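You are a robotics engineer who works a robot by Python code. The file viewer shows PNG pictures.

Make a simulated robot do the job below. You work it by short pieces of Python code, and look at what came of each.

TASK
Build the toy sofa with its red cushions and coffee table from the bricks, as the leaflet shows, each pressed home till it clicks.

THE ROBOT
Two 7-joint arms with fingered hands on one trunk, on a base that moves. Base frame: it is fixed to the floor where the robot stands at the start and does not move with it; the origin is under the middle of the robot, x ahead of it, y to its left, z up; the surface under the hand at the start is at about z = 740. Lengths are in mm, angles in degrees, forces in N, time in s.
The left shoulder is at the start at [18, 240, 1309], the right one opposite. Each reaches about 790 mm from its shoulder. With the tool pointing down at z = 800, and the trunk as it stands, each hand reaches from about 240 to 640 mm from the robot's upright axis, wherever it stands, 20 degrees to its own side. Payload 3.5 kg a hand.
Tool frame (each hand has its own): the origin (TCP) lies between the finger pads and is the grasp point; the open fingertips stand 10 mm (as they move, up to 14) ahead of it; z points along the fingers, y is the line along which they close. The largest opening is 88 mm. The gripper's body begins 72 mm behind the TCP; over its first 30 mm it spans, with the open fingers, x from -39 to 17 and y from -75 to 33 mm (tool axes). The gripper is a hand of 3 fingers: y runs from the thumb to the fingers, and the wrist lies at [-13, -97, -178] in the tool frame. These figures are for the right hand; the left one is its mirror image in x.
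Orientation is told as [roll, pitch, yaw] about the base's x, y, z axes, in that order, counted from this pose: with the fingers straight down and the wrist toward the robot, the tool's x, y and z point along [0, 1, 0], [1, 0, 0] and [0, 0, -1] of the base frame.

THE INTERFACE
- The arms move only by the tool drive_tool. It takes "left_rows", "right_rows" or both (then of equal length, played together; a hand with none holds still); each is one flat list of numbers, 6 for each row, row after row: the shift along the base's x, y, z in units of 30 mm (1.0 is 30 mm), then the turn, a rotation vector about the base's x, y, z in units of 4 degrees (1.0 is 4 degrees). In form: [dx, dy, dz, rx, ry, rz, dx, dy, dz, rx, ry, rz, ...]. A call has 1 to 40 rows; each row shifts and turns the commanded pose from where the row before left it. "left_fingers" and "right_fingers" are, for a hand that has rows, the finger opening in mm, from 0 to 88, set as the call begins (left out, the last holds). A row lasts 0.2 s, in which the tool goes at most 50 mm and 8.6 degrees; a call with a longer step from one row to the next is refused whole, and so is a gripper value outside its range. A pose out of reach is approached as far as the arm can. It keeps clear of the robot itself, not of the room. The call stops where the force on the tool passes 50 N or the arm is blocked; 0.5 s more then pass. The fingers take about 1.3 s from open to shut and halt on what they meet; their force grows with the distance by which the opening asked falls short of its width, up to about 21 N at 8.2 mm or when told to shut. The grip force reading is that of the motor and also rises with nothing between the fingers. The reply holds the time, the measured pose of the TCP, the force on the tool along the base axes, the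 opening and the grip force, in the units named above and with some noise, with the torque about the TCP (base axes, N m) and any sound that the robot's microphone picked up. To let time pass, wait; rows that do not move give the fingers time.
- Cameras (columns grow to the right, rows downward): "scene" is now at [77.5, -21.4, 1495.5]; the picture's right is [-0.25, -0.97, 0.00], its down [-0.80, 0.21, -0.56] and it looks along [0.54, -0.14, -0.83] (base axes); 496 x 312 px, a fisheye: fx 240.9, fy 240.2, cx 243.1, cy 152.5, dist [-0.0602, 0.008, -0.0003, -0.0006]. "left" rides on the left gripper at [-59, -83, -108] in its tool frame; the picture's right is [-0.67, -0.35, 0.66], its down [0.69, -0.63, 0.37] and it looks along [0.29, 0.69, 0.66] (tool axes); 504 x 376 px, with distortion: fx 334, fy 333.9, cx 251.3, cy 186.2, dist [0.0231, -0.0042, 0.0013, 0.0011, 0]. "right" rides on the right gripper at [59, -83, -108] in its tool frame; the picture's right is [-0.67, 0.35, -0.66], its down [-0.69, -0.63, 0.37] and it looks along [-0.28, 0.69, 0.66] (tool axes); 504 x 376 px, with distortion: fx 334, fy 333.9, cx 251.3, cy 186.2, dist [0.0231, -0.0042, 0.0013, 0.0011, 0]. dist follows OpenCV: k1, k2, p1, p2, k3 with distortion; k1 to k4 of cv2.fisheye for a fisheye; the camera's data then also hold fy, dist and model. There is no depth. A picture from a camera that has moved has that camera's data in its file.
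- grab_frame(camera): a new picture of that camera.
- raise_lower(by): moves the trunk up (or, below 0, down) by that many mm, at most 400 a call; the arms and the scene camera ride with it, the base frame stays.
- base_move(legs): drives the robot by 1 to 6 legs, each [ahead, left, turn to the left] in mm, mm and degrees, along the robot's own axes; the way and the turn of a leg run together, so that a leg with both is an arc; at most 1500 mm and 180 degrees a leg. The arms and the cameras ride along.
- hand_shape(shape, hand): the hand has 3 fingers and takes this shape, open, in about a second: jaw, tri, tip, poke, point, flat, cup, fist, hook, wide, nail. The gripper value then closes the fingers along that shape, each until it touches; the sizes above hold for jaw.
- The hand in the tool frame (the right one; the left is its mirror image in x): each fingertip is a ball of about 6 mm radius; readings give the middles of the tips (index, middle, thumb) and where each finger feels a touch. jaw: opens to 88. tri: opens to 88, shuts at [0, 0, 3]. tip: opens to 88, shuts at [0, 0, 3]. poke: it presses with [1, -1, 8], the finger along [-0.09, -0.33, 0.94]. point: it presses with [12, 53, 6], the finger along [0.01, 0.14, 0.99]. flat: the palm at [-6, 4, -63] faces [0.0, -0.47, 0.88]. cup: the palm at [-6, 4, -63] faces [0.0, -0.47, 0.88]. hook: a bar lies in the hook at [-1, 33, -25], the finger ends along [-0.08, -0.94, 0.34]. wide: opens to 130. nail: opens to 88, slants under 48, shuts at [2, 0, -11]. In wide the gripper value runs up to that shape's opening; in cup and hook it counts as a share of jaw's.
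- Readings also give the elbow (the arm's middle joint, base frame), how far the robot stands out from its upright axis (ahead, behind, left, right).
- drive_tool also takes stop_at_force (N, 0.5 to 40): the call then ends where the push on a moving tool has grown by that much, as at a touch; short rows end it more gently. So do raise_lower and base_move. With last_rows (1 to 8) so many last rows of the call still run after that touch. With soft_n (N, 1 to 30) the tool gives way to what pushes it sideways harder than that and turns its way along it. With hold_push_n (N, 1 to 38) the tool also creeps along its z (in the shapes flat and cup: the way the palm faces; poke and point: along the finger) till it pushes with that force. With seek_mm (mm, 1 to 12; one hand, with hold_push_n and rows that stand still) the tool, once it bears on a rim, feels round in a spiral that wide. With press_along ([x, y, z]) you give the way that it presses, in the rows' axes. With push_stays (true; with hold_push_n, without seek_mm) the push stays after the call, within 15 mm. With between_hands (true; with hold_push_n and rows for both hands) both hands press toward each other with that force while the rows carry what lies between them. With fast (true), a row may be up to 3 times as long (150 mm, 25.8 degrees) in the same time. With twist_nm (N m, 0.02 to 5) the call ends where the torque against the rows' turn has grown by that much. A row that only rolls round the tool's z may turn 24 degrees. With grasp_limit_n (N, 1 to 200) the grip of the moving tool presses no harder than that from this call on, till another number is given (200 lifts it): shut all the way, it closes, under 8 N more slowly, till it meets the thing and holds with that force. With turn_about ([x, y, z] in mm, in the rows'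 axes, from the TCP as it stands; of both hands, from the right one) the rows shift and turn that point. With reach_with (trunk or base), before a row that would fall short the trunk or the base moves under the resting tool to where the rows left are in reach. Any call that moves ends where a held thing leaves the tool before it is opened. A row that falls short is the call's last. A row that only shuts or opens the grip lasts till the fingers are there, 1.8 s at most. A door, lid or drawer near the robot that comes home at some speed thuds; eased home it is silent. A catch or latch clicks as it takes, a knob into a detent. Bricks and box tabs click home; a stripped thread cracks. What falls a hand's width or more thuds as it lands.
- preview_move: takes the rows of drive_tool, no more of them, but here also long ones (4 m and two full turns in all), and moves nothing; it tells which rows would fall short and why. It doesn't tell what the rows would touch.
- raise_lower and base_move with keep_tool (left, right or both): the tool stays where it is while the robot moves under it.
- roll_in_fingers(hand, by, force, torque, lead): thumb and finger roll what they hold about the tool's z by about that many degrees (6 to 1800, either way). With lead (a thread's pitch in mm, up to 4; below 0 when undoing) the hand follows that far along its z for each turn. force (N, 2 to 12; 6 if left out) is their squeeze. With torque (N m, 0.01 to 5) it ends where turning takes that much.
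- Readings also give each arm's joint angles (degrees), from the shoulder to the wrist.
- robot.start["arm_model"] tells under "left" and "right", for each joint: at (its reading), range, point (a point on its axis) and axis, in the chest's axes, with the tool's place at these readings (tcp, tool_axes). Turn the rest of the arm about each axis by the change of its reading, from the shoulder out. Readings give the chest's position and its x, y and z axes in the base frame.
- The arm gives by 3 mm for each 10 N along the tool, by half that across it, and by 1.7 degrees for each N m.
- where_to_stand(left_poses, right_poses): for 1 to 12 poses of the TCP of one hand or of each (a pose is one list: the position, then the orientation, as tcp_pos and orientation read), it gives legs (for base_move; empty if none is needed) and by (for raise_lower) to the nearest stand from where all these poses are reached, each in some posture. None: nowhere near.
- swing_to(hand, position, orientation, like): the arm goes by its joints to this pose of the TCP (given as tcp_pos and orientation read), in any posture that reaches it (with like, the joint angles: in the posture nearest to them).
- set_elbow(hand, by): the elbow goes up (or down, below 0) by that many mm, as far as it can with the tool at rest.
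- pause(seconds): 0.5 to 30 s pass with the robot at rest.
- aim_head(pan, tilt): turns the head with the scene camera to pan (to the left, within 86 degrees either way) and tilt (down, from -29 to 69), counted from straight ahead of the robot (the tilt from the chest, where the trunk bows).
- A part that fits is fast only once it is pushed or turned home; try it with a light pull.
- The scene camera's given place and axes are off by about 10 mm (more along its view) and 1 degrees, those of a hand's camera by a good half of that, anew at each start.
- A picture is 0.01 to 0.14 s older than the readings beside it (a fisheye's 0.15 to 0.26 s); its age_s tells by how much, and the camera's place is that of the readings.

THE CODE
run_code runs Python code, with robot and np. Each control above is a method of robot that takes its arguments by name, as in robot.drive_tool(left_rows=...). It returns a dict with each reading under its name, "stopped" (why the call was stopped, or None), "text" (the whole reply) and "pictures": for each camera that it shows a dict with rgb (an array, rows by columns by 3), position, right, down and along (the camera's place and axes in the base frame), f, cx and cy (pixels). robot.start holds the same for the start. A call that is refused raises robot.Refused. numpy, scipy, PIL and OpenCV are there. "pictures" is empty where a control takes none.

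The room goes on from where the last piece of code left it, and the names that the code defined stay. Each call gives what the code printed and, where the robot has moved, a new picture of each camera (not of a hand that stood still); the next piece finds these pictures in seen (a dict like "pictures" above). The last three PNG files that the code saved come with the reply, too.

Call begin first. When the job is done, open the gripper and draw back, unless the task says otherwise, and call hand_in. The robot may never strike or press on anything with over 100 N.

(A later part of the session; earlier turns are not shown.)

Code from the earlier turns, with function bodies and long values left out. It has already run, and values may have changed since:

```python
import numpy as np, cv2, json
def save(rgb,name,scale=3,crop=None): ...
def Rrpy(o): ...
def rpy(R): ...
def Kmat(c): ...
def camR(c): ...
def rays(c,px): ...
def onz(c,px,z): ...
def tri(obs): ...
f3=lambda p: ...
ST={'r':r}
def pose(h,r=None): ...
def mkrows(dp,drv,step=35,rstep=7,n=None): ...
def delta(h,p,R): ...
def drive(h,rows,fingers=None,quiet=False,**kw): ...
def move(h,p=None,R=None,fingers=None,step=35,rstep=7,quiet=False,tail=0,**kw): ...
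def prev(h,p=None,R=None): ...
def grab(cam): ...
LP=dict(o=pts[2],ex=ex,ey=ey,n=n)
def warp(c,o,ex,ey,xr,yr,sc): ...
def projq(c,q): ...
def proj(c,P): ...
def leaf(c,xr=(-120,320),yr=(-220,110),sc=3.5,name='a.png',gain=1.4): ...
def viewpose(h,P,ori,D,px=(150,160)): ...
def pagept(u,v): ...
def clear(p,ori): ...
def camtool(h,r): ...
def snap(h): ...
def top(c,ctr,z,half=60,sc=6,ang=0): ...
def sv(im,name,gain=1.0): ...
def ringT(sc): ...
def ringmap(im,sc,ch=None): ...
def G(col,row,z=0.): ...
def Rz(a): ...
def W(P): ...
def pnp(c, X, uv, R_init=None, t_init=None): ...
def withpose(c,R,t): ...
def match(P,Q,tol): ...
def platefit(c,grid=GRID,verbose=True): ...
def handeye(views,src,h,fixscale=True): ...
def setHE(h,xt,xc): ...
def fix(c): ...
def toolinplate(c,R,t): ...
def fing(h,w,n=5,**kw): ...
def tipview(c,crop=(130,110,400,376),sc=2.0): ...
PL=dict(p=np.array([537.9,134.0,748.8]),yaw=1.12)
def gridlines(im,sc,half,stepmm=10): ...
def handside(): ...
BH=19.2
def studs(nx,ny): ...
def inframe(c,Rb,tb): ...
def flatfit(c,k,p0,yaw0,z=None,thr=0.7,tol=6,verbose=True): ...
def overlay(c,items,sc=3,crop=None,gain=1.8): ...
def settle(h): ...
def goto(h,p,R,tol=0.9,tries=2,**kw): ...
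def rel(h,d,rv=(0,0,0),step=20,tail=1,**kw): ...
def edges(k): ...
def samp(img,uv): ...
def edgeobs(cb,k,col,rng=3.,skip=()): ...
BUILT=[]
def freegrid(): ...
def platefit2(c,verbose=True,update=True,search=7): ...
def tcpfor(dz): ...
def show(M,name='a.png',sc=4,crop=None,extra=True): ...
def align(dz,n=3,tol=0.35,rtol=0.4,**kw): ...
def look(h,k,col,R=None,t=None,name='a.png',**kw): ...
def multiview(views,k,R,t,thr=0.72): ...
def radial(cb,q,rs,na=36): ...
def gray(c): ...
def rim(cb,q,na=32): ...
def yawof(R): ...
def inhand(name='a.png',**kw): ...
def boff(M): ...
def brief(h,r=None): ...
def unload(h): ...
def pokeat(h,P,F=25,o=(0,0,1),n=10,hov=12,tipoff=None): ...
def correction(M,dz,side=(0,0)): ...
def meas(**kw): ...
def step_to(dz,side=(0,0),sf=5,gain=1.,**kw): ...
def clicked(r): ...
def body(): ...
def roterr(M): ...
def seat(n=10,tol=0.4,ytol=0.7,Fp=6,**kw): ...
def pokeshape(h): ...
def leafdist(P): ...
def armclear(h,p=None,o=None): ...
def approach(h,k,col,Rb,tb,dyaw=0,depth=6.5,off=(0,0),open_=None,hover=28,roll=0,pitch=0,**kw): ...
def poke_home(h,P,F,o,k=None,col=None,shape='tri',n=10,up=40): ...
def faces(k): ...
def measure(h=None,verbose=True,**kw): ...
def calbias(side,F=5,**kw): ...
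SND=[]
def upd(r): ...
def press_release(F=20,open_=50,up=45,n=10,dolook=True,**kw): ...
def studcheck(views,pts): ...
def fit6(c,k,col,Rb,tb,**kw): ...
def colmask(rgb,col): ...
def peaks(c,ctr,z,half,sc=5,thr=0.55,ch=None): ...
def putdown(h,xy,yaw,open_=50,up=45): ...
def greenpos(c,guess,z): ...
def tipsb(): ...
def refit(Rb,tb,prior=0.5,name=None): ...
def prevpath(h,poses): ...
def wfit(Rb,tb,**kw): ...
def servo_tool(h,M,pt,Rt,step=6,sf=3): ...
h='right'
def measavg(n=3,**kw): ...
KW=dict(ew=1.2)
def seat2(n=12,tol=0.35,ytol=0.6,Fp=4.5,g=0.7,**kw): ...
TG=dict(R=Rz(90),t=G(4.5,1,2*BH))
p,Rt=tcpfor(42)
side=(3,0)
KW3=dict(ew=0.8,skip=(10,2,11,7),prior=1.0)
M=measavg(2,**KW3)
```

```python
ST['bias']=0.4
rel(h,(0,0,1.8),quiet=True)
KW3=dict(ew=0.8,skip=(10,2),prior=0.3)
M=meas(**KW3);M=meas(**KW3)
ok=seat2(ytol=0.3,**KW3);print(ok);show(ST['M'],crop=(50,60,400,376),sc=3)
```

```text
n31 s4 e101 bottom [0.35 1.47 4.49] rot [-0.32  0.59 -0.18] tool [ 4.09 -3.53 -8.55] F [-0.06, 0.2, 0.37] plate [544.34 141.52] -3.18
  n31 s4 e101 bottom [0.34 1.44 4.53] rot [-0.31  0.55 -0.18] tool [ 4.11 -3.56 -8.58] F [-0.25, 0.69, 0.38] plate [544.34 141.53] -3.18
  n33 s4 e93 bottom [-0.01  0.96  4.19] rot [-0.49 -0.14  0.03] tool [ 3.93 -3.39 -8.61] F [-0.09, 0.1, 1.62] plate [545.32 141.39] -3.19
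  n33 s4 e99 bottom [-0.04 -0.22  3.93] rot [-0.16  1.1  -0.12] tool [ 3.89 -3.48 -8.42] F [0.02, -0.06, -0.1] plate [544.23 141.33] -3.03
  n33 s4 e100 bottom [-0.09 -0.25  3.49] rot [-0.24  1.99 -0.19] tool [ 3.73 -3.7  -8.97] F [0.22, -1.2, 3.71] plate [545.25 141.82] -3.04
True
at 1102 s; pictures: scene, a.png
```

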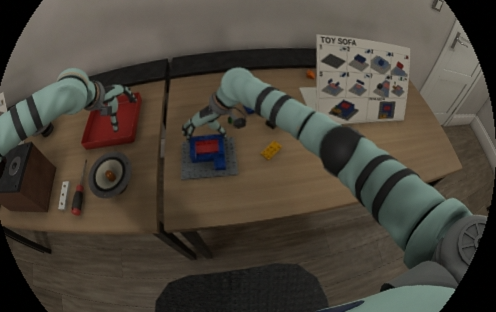

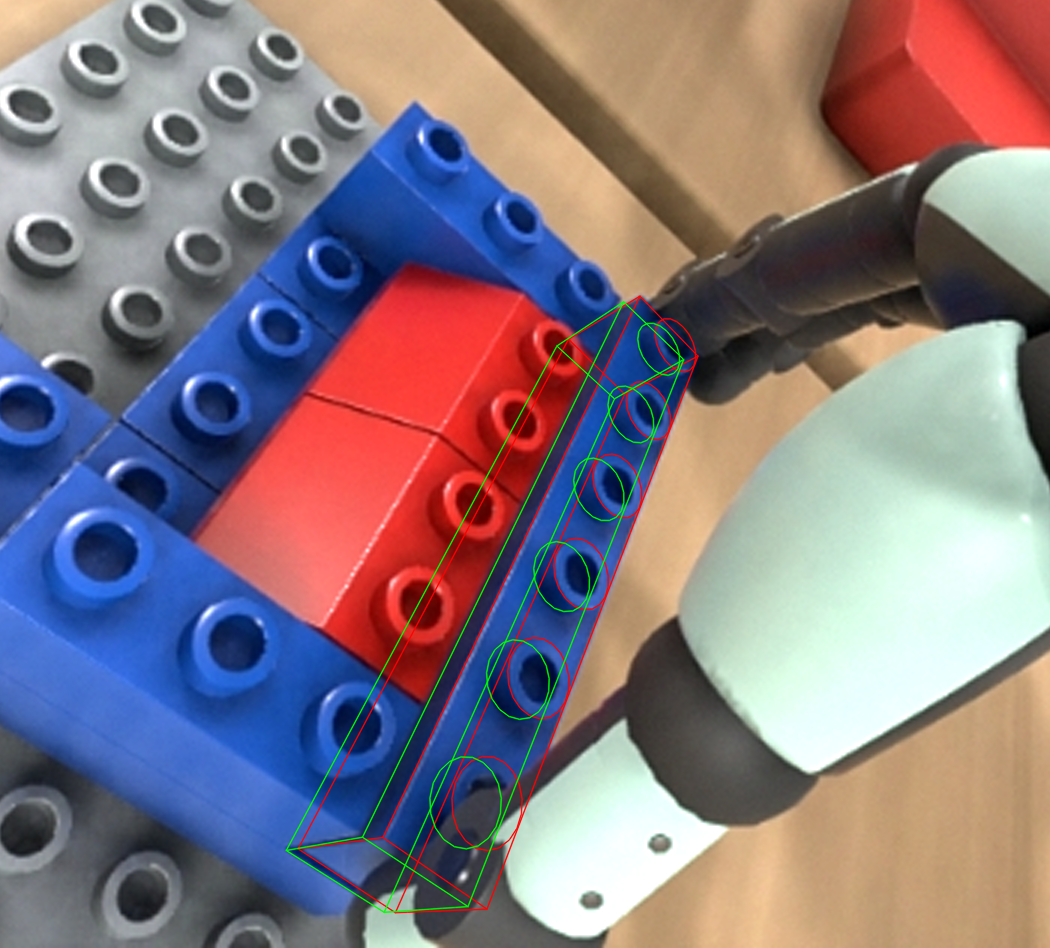

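```python
drive(h,[0]*6*7,hold_push_n=10,press_along=[0,0,-1]);M=meas(**KW3);M=meas(**KW);show(M,crop=(50,60,400,376),sc=3);print(ST['r']['right_fingertips'],ST['r'].get('right_touch'))
```

```text
right t 1103.3 pos [590.6, 142.2, 779.9] ori [1.2, 0.2, 83.7] F [0.5, -0.91, 8.56] T [-0.04, 0.06, 0.0] w 97.4 gf 12.8
  n31 s5 e97 bottom [-0.   -0.24  2.98] rot [-0.43  4.56 -0.29] tool [ 3.45 -3.82 -9.86] F [0.16, -1.75, 10.09] plate [545.31 141.2 ] -3.03
  n31 s5 e100 bottom [-0.01 -0.21  2.96] rot [-0.41  4.61 -0.27] tool [ 3.44 -3.8  -9.83] F [-0.42, -1.71, 9.96] plate [545.3 141.2] -3.03
[[5.1, 50.0, 2.4], [-8.3, 50.8, 0.3], [-0.2, -54.6, -2.0]] [[5.2, 44.4, -5.9], None, [-0.3, -51.4, -5.9]]
at 1104 s; pictures: scene, a.png
```

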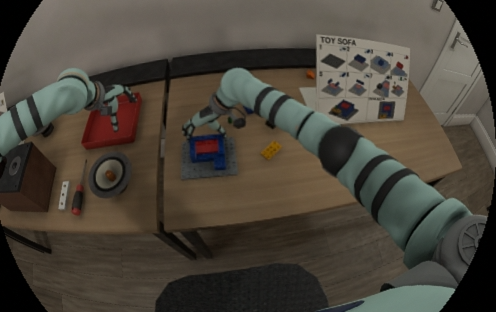

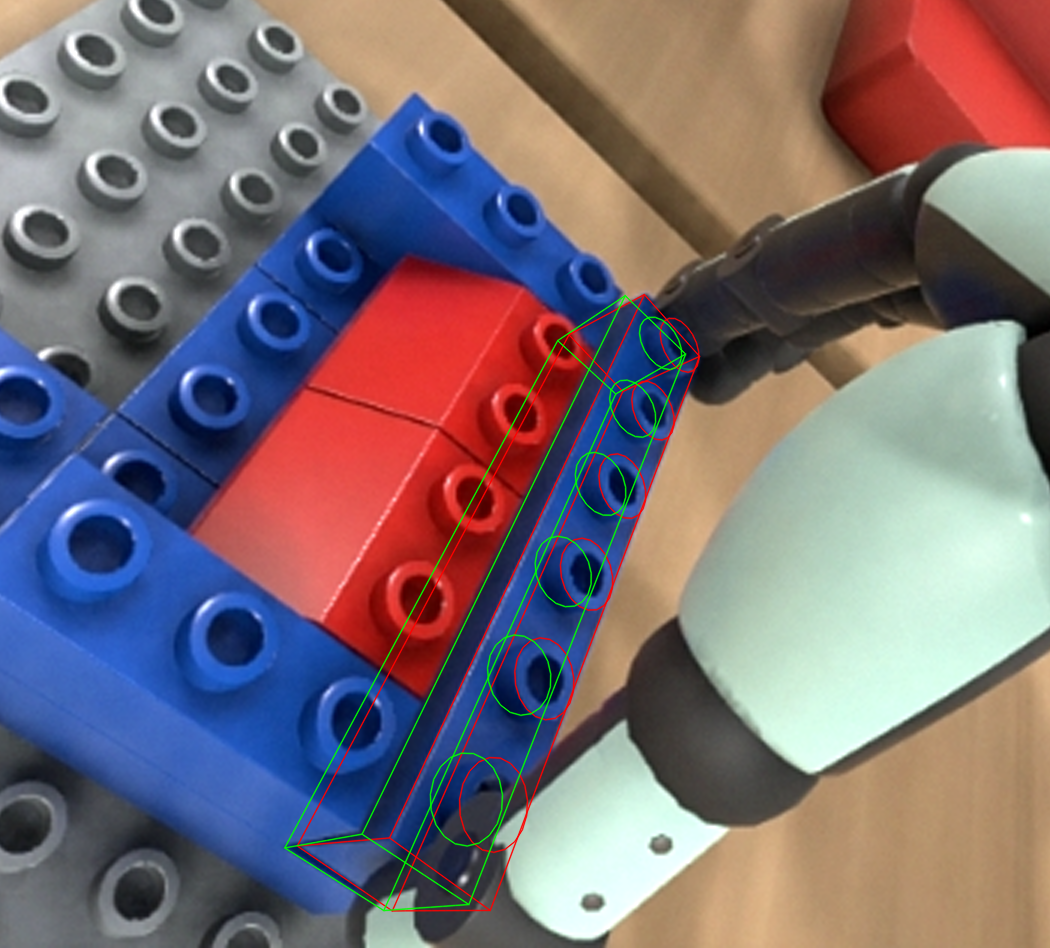

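```python
for i in range(3):
    top_=M['tb']-TG['t']
    if abs(roterr(M)[1])<1.0: break
    d=Rz(PL['yaw'])@np.array([-(top_[0]+0.1),0,0])
    drive(h,mkrows(d,[0,0,0],step=0.7)+[0]*6*3,hold_push_n=8,press_along=[0,0,-1]);M=meas(**KW3)
show(M,crop=(50,60,400,376),sc=3)
```

```text
right t 1105.7 pos [588.5, 143.1, 782.4] ori [1.2, 0.2, 83.7] F [2.06, -0.08, 8.26] T [-0.03, 0.05, -0.03] w 97.4 gf 13.6
  n33 s4 e100 bottom [-0.19 -0.37  3.14] rot [-0.4   1.09 -0.27] tool [ 3.12 -3.79 -9.84] F [1.62, 0.19, 8.38] plate [545.14 142.09] -2.98
right t 1107.1 pos [587.7, 142.7, 782.1] ori [1.2, 0.2, 83.7] F [2.3, 0.46, 7.89] T [-0.08, 0.01, -0.01] w 97.1 gf 12.6
  n33 s4 e62 bottom [0.25 0.58 2.24] rot [ 0.28 -1.   -0.01] tool [ 2.64 -3.15 -8.87] F [2.39, 0.65, 8.39] plate [545.26 141.61] -3.00
right t 1108.6 pos [587.7, 142.7, 782.1] ori [1.2, 0.2, 83.7] F [2.21, 0.27, 8.67] T [-0.01, 0.01, 0.0] w 97.1 gf 13.2
  n33 s4 e63 bottom [0.26 0.49 2.31] rot [ 0.25 -1.19 -0.04] tool [ 2.71 -3.22 -8.95] F [2.51, 0.31, 7.99] plate [545.26 141.61] -3.00
at 1109 s; pictures: scene, a.png
```

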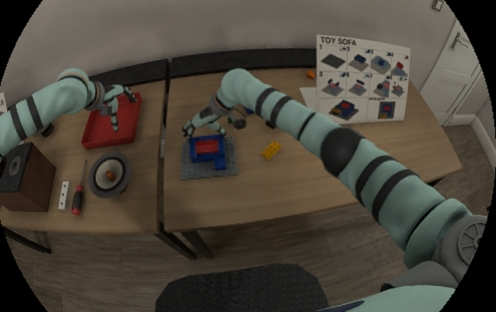

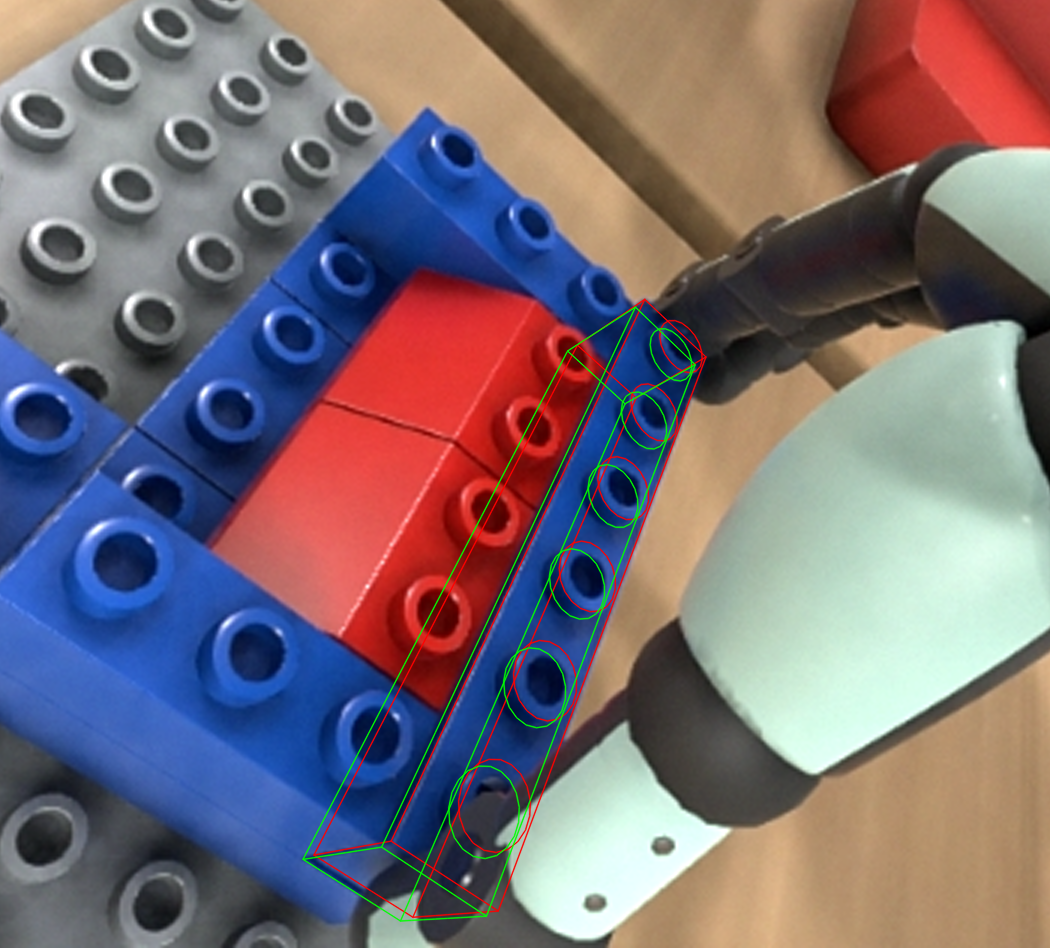

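```python
n0=len(SND)
drive(h,[0]*6*11,fingers=80,grasp_limit_n=18,hold_push_n=20,press_along=[0,0,-1]);M=meas(**KW3);show(M,crop=(50,60,400,376),sc=3);print(ST['r']['right_fingertips'],ST['r'].get('right_touch'),SND[n0:])
```

```text
>> heard: click
right t 1111.9 pos [587.7, 141.8, 777.7] ori [1.0, 0.3, 83.7] F [1.4, -4.0, 18.06] T [-0.18, 0.08, -0.04] w 96.7 gf 18.3
  n33 s5 e56 bottom [ 0.83  1.06 -1.11] rot [ 0.34 -0.8   0.06] tool [ 2.52 -2.17 -9.65] F [0.78, -4.28, 20.1] plate [544.85 141.35] -3.03
[[5.0, 51.5, 1.5], [-8.7, 50.5, -1.0], [-1.0, -55.0, -1.2]] [[5.3, 44.8, -7.1], None, [0.1, -50.3, -7.0]] [(1111.9, 'heard: click')]
at 1112 s; pictures: scene, right, a.png
```

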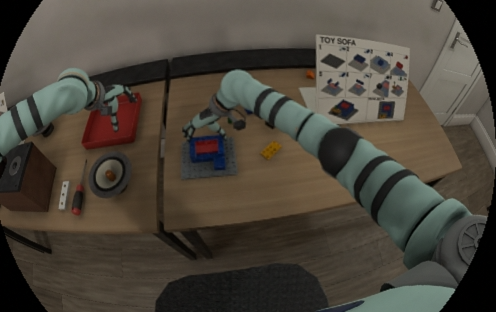

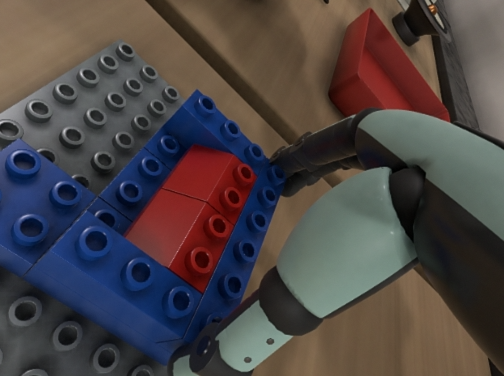

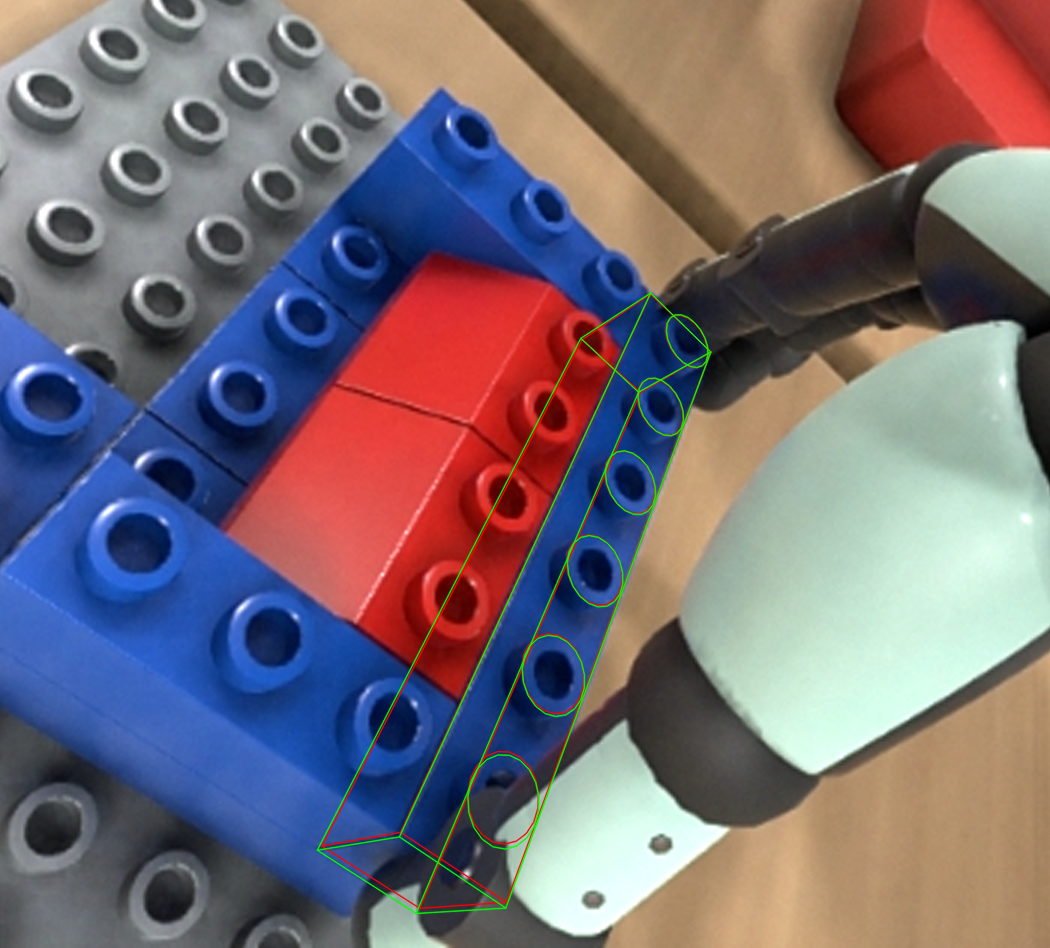

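```python
n0=len(SND)
drive(h,[0]*6*7,hold_push_n=5,press_along=[0,0,-1],quiet=True)
drive(h,[0]*6*5,fingers=84,grasp_limit_n=6,hold_push_n=2,press_along=[0,0,-1])
fing(h,116,5,grasp_limit_n=200);rel(h,(0,0,45),step=8,quiet=True);ST['bias']=0
M=look(h,'16','blue',name=None,**KW3);show(M,crop=(0,60,400,376),sc=3);print(SND[n0:])
BUILT.append(('16','blue',TG['R'],TG['t']))
```

```text
right t 1115.5 pos [586.4, 143.3, 778.6] ori [1.2, -0.3, 83.6] F [0.68, 0.35, 2.99] T [0.27, 0.02, -0.01] w 97.8 gf 6.0
plate n 32 rms 0.15 at [542.23 140.34 750.31] rpy [-0.19  0.23 -3.51]
 brick: studs 6 edges 104 off target [-0.02  0.13 -0.19] rot [ 0.31 -0.82  0.15]
[]
at 1120 s; pictures: scene, right, a.png
```

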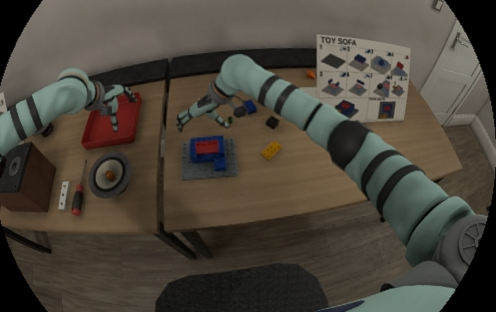

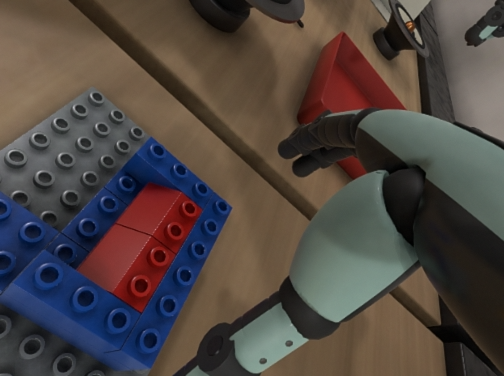

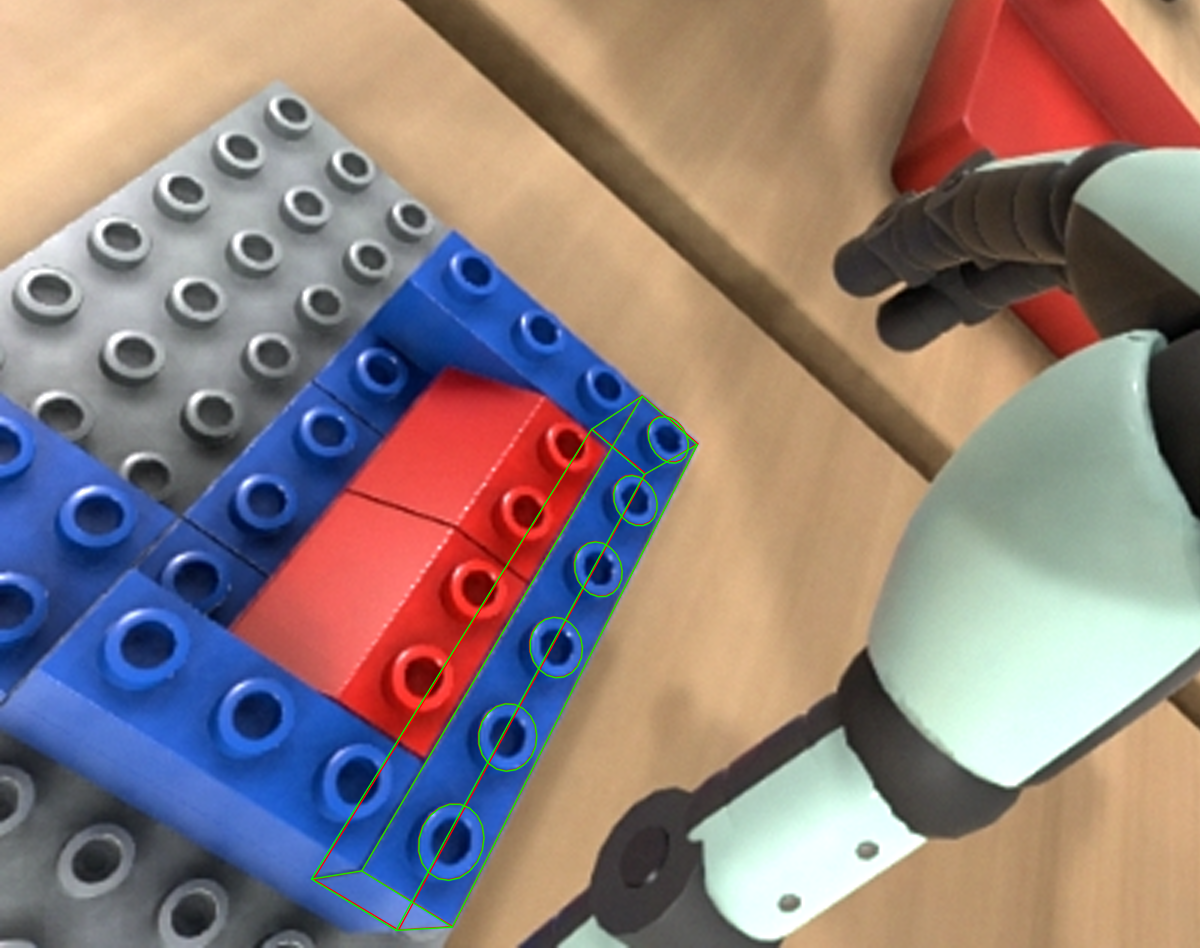

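```python
move(h,[540,20,880],[0,0,50],quiet=True)
upd(robot.hand_shape(shape='tri',hand=h))
ok=prevpath(h,[([480,-200,880],[0,0,0]),([500,-420,900],[0,-45,-20])])
print(ok)
```

```text
14 every row is in reach
True
at 1122 s; pictures: scene, right
```

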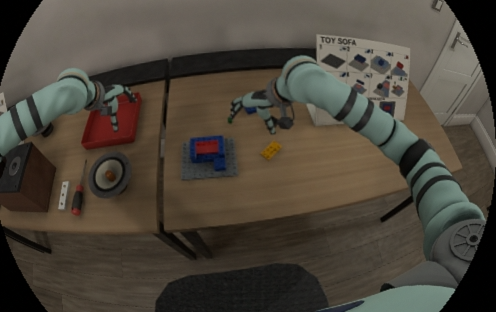

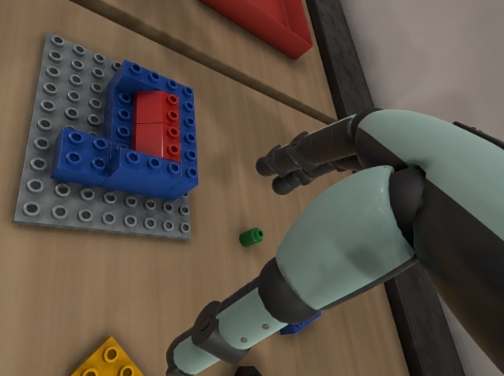

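```python
print(LP)
Pfa=LP['o']+LP['ex']*230+LP['ey']*(-140);print(Pfa)
for ori in ([0,0,-30],[0,-10,-45],[0,0,-50]):
    for D in (230,):
        p=viewpose(h,Pfa,ori,D,px=(210,90));print(ori,p);armclear(h,p,ori);prevpath(h,[([470,-200,890],[0,0,0]),(p,ori)])
```

```text
{'o': array([ 655.36, -321.62,  825.4 ]), 'ex': array([-0.06, -1.  ,  0.  ]), 'ey': array([-0.51,  0.03, -0.86]), 'n': array([-0.86,  0.05,  0.51])}
[ 712.82 -555.03  946.73]
[0, 0, -30] [ 601.82 -555.87  977.32]
to leaflet: forearm axis 281 wrist 281 hand 55 cam 212 elbow [ 299.7 -277.8 1005. ]
16 every row is in reach
[0, -10, -45] [ 602.66 -524.38  960.24]
to leaflet: forearm axis 273 wrist 273 hand 58 cam 185 elbow [ 299.7 -277.8 1005. ]
15 every row is in reach
[0, 0, -50] [ 608.23 -517.85  977.32]
to leaflet: forearm axis 264 wrist 264 hand 58 cam 179 elbow [ 299.7 -277.8 1005. ]
15 every row is in reach
at 1122 s; pictures: scene
```

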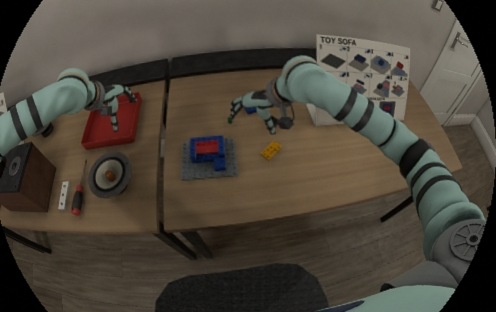

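```python
Pfa=LP['o']+LP['ex']*215+LP['ey']*(35);print(Pfa)
ori=[0,-10,-35];p=viewpose(h,Pfa,ori,235,px=(220,100));print(p);armclear(h,p,ori)
if prevpath(h,[([450,-200,880],[0,0,0]),([450,-450,870],ori),(p,ori)]) and p[2]>790:
    move(h,[450,-200,880],[0,0,0],quiet=True,fingers=50);move(h,[450,-450,870],ori,quiet=True);move(h,p,ori,quiet=True,tail=2,stop_at_force=5)
    c=fix(snap(h))
    im=warp(c,LP['o'],LP['ex'],LP['ey'],(120,320),(-110,105),6);print(im.shape)
    sv(np.clip(im*1.5,0,255).astype(np.uint8),'a.png')
```

```text
[ 625.02 -535.3   795.89]
[ 512.84 -514.13  811.19]
to leaflet: forearm axis 284 wrist 284 hand 57 cam 203 elbow [ 299.7 -277.8 1005. ]
16 every row is in reach
(1290, 1200, 3)
at 1133 s; pictures: scene, right, a.png
```

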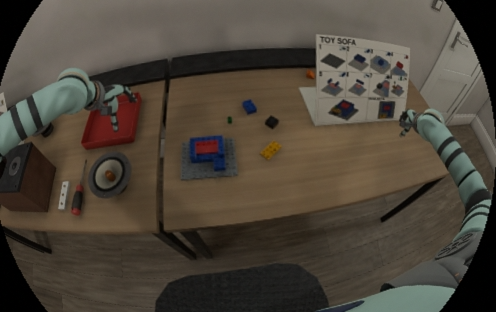

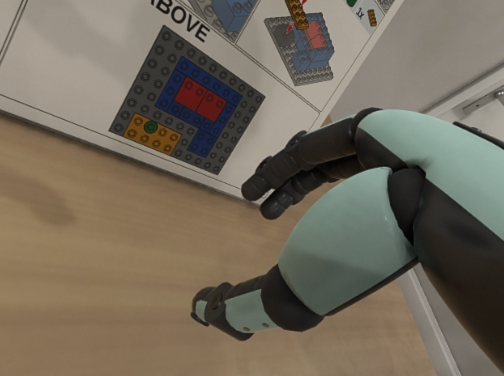

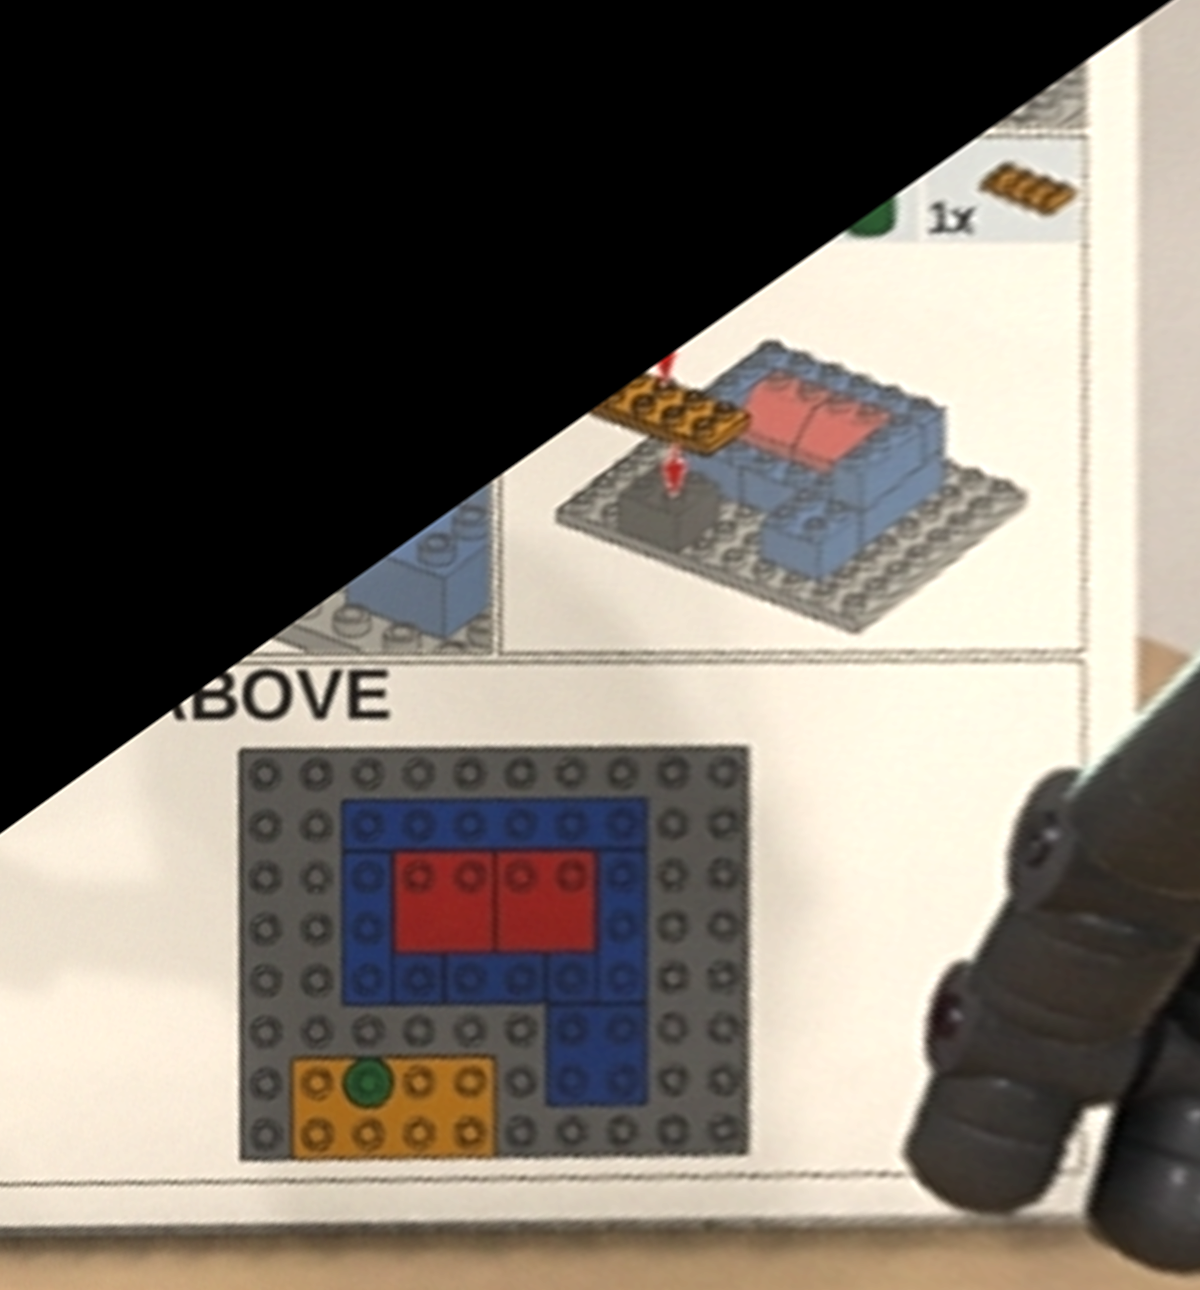

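```python
move(h,[450,-450,870],ori,quiet=True);move(h,[460,-200,880],[0,0,10],quiet=True)
prevpath(h,[([600,-70,850],[0,0,40]),([640,-70,754],[0,0,40])]);armclear(h,[640,-70,754],[0,0,40])
move(h,[560,-90,860],[0,0,40],quiet=True);move(h,[640,-70,815],[0,0,40],quiet=True,tail=2,fingers=48);armclear(h)
c=fix(snap(h));Rb,tb=fit6(c,'22','black',Rz(40),np.array([640,-70,761.3]),prior=0.5)
sv(overlay(c,[('22',Rb,tb,(255,0,0))],3,gain=2.5),'a.png')
```

```text
8 every row is in reach
to leaflet: forearm axis 147 wrist 147 hand 77 cam 179 elbow [ 140.1 -404.1 1076.6]
to leaflet: forearm axis 176 wrist 176 hand 93 cam 204 elbow [ 309.  -258.7 1003.7]
fit 22 studs 4 edge pts 118 at [639.23 -70.89 762.46] rpy [-0.13 -0.26 40.44]
at 1141 s; pictures: scene, right, a.png
```

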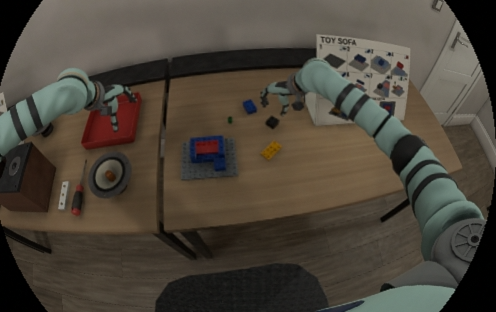

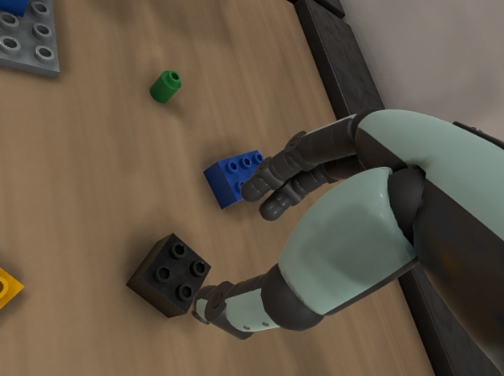

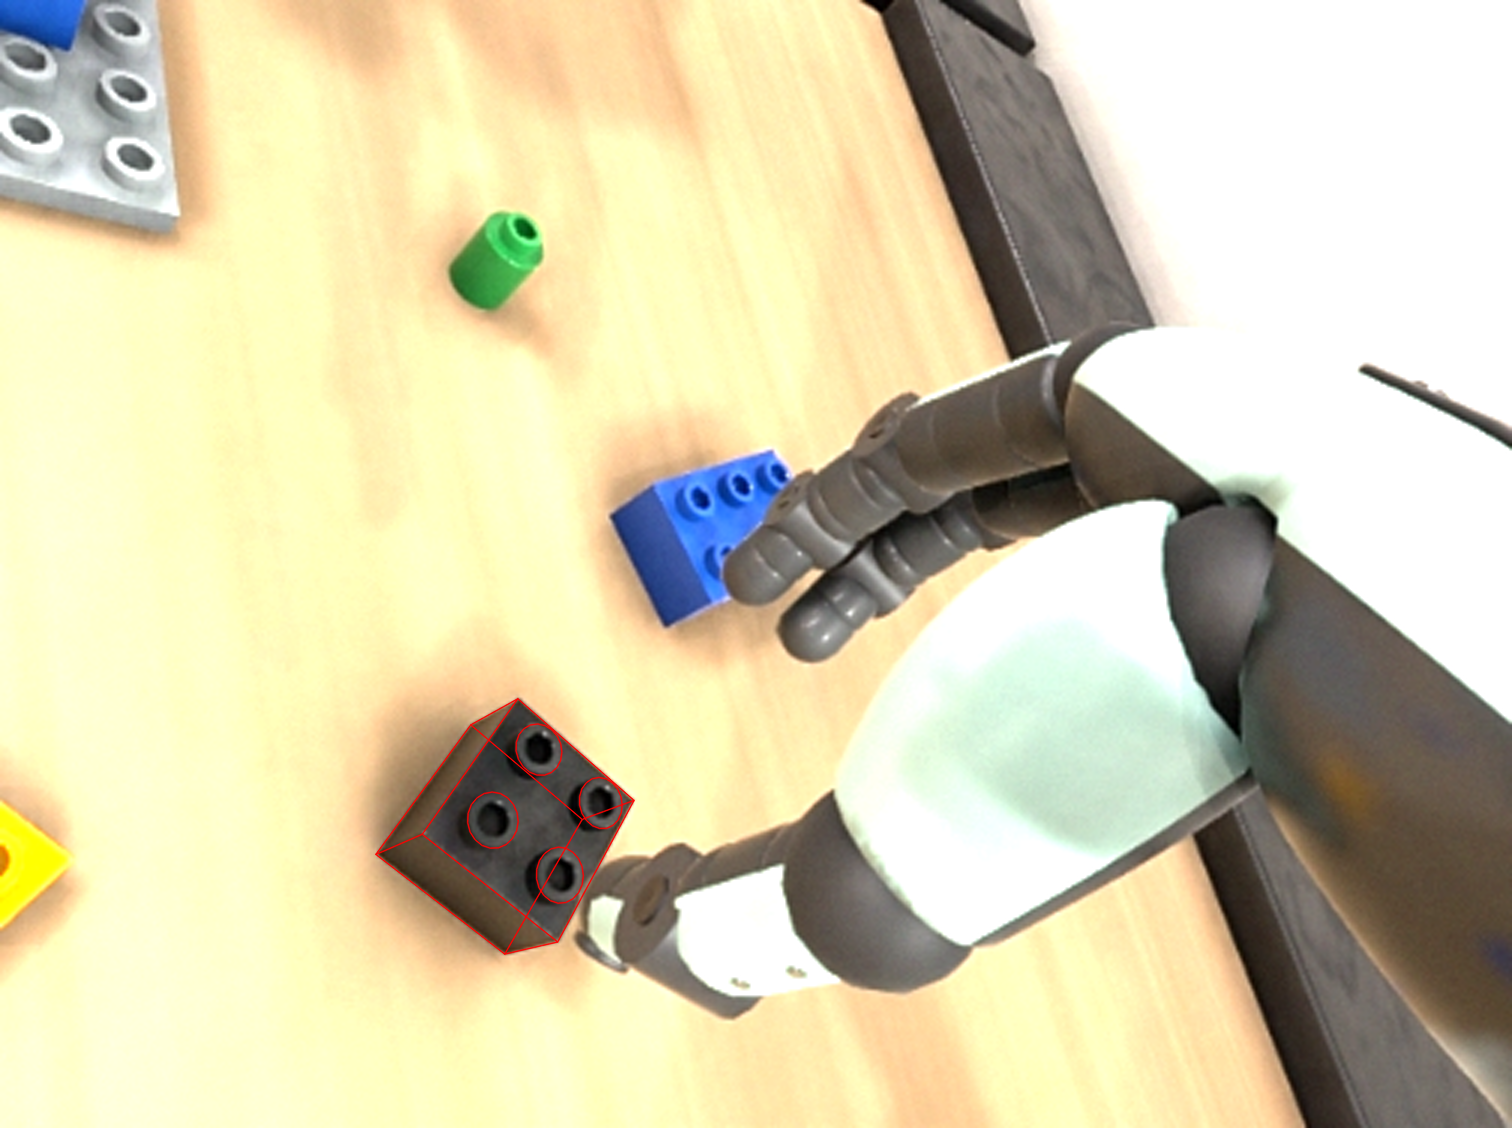

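```python
c,Rb,tb=approach(h,'22','black',Rb,tb,dyaw=0,depth=5.5,open_=48)
fing(h,0,8,grasp_limit_n=200);brief(h)
rel(h,(0,0,12),step=6)
inhand('b.png');tipsb()
TG=dict(R=Rz(90),t=G(2.5,6.5,BH));ST['bias']=0
p,Rt=tcpfor(45);print(p)
prevpath(h,[([620,-60,830],[0,0,45]),([490,60,830],[0,0,80]),(p,Rt),(p-[0,0,46],Rt)])
```

```text
fit 22 studs 4 edge pts 112 at [639.95 -71.01 761.86] rpy [-0.07 -0.17 40.33]
fit 22 studs 4 edge pts 106 at [639.89 -71.24 761.82] rpy [ 0.11 -0.42 40.48]
fit 22 studs 4 edge pts 95 at [639.6  -71.01 762.15] rpy [-0.12  0.2  40.43]
fit 22 studs 4 edge pts 90 at [639.39 -70.7  762.31] rpy [-0.1  -0.07 40.37]
in tool [ 0.74 -0.71 -5.71]
right t 1150.2 pos [640.3, -70.8, 756.6] ori [0.1, 0.0, 40.6] F [-0.02, -0.05, 0.04] T [-0.01, 0.0, -0.02] w 24.0 gf 21.1
right t 1151.2 pos [640.9, -70.9, 768.0] ori [0.0, -0.1, 40.6] F [0.4, 0.6, 0.4] T [0.01, -0.02, 0.0] w 24.0 gf 21.0
fit 22 studs 3 edge pts 81 at [639.62 -71.43 773.78] rpy [-0.49  0.19 40.11]
in tool [ 0.38 -1.25 -5.78] tips [[7.7, 18.1, 2.9], [-8.1, 17.7, 2.8], [-0.1, -19.4, 2.3]] touch [[7.5, 15.8, 3.1], [-7.2, 14.7, 3.3], [-0.2, -16.8, 1.9]]
tips in brick frame [[19.3, 7.6, 14.9], [19.0, -8.2, 14.8], [-18.1, -0.5, 15.3]]
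[496.66 176.45 808.73]
12 every row is in reach
at 1152 s; pictures: scene, right, b.png
```

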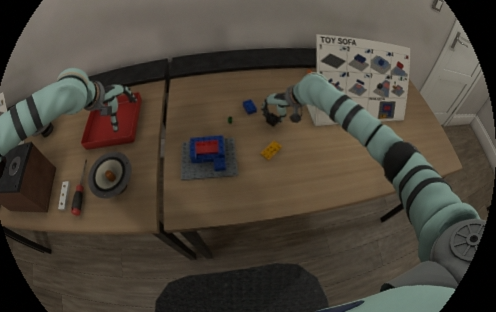

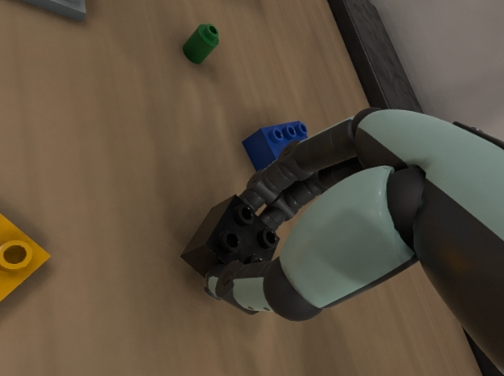

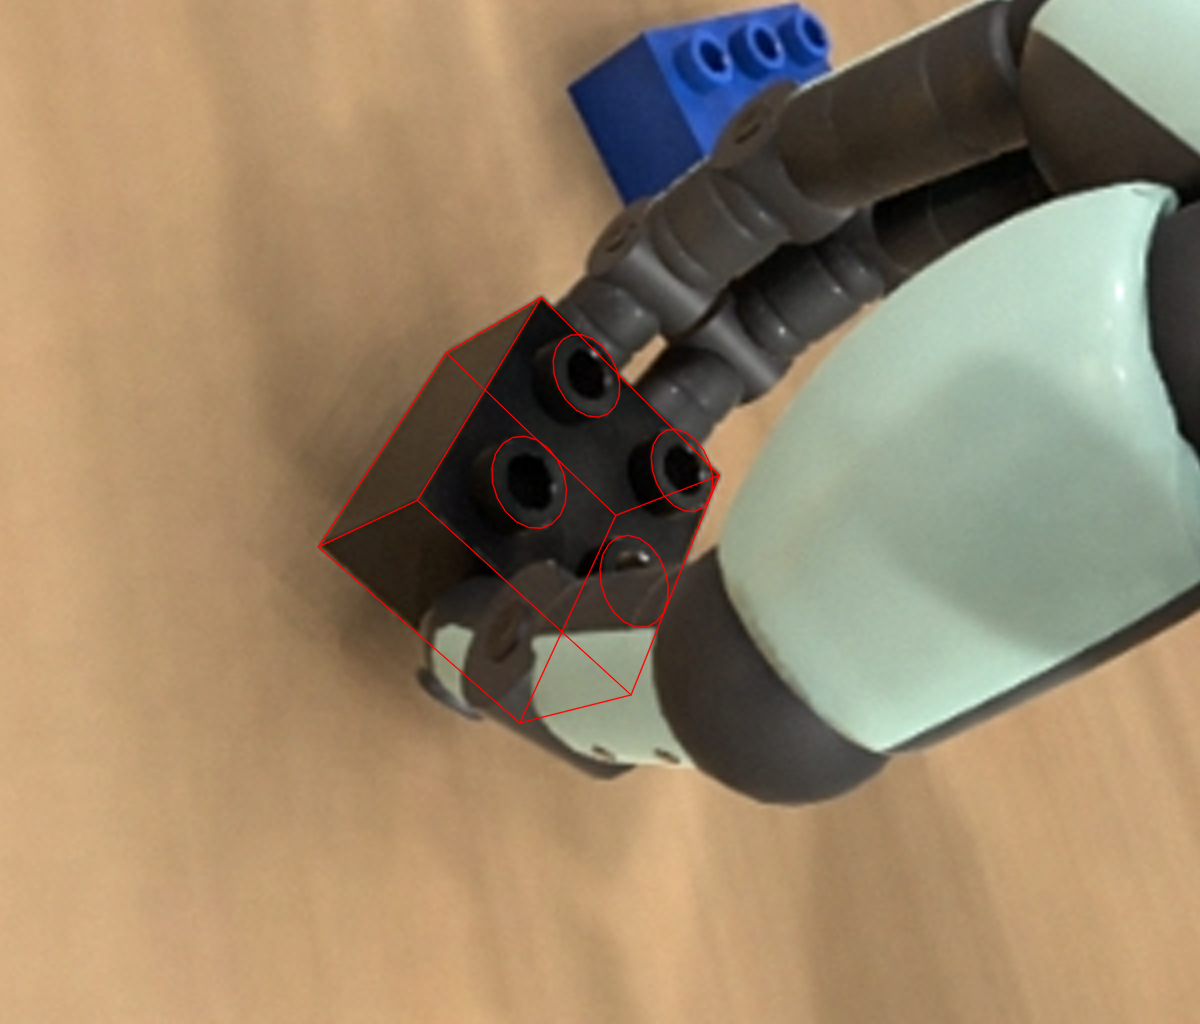

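```python
move(h,[620,-60,830],[0,0,45],quiet=True);move(h,[490,60,830],[0,0,80],quiet=True)
goto(h,p,Rt); M=measure(h); show(M,sc=3,crop=(0,0,504,376))
```

```text
plate n 17 rms 0.09 at [543.92 141.64 749.7 ] rpy [ 0.03 -0.1  -3.51]
 held: studs 3 edges 79 in tool [ 0.23 -1.01 -5.65] | off target [-1.24 -0.79 46.32] rot [ 0.08 -0.11 -0.22]
at 1157 s; pictures: scene, right, a.png
```

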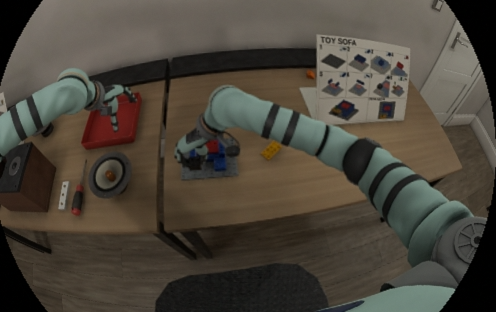

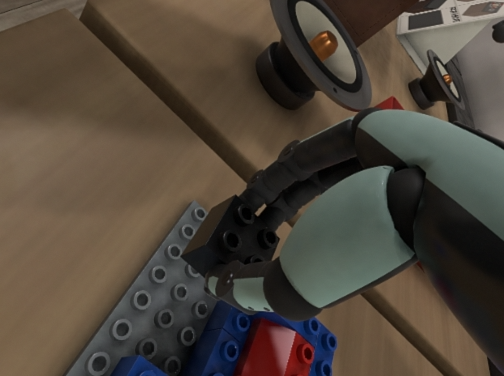

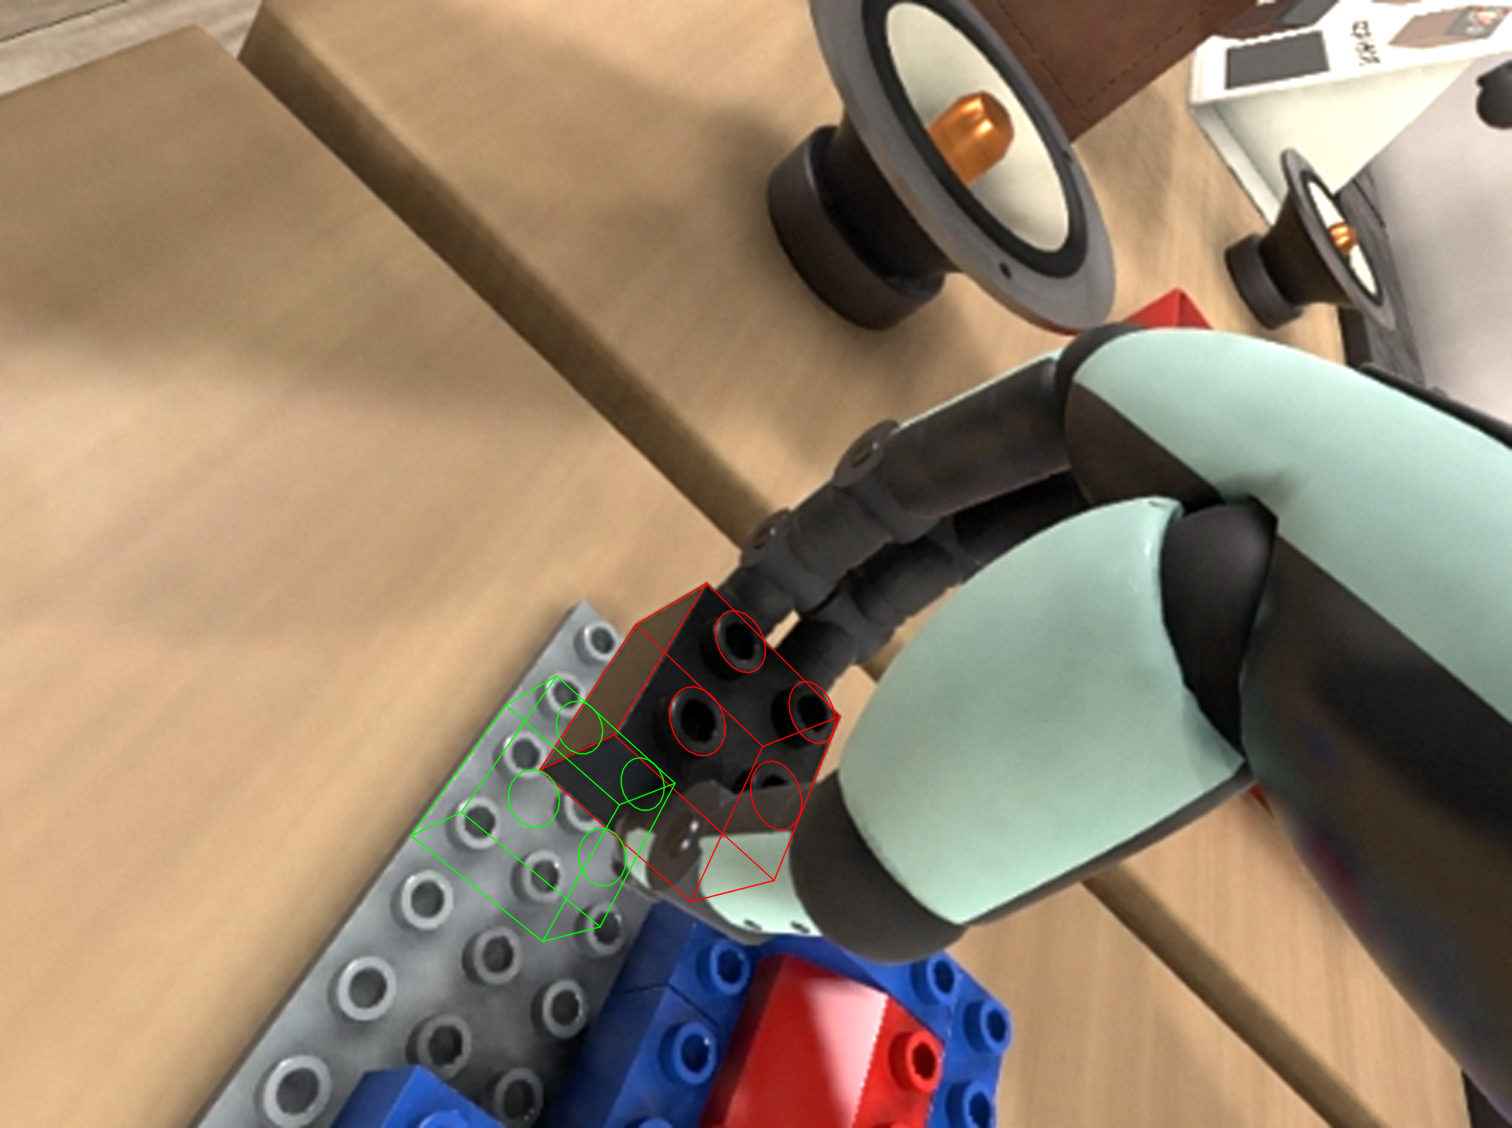

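```python
KB=dict(ew=0.8)
M=step_to(28,(0,0),**KB);M=step_to(15,(0,0),**KB);M=step_to(7,(0,0),**KB);M=measure(**KB);show(M,sc=3,crop=(0,100,400,376));print(M['cp']['X'])
```

```text
n13 s3 e68 bottom [-1.22 -1.32 27.81] rot [-0.25  0.93  2.94] tool [-0.4 -1.  -5.8] F [-0.34, 0.11, 0.2] plate [543.76 141.38] -3.58
  n10 s3 e63 bottom [-1.26 -0.21 15.06] rot [-0.02  0.04 -1.04] tool [-0.08 -0.63 -5.36] F [0.54, 0.17, 0.36] plate [544.05 140.76] -3.57
  n12 s3 e69 bottom [0.75 1.   6.68] rot [ 0.14 -0.03 -1.94] tool [ 0.42 -0.86 -5.29] F [-0.14, -0.03, -0.17] plate [543.53 140.97] -3.55
plate n 11 rms 0.11 at [543.41 140.94 750.17] rpy [-0.05 -0.27 -3.56]
 held: studs 3 edges 72 in tool [ 0.5  -0.91 -5.34] | off target [0.66 0.86 6.71] rot [-0.09 -0.09 -2.14]
[[-24.    8.    0. ]
 [-40.    8.    0. ]
 [-40.   -8.    0. ]
 [-56.    8.    0. ]
 [-56.   -8.    0. ]
 [-56.   72.    0. ]
 [ -8.    8.   19.2]
 [ 40.   40.   38.4]
 [ 40.   24.   38.4]
 [ 24.   40.   38.4]
 [ 24.   24.   38.4]]
at 1163 s; pictures: scene, right, a.png
```

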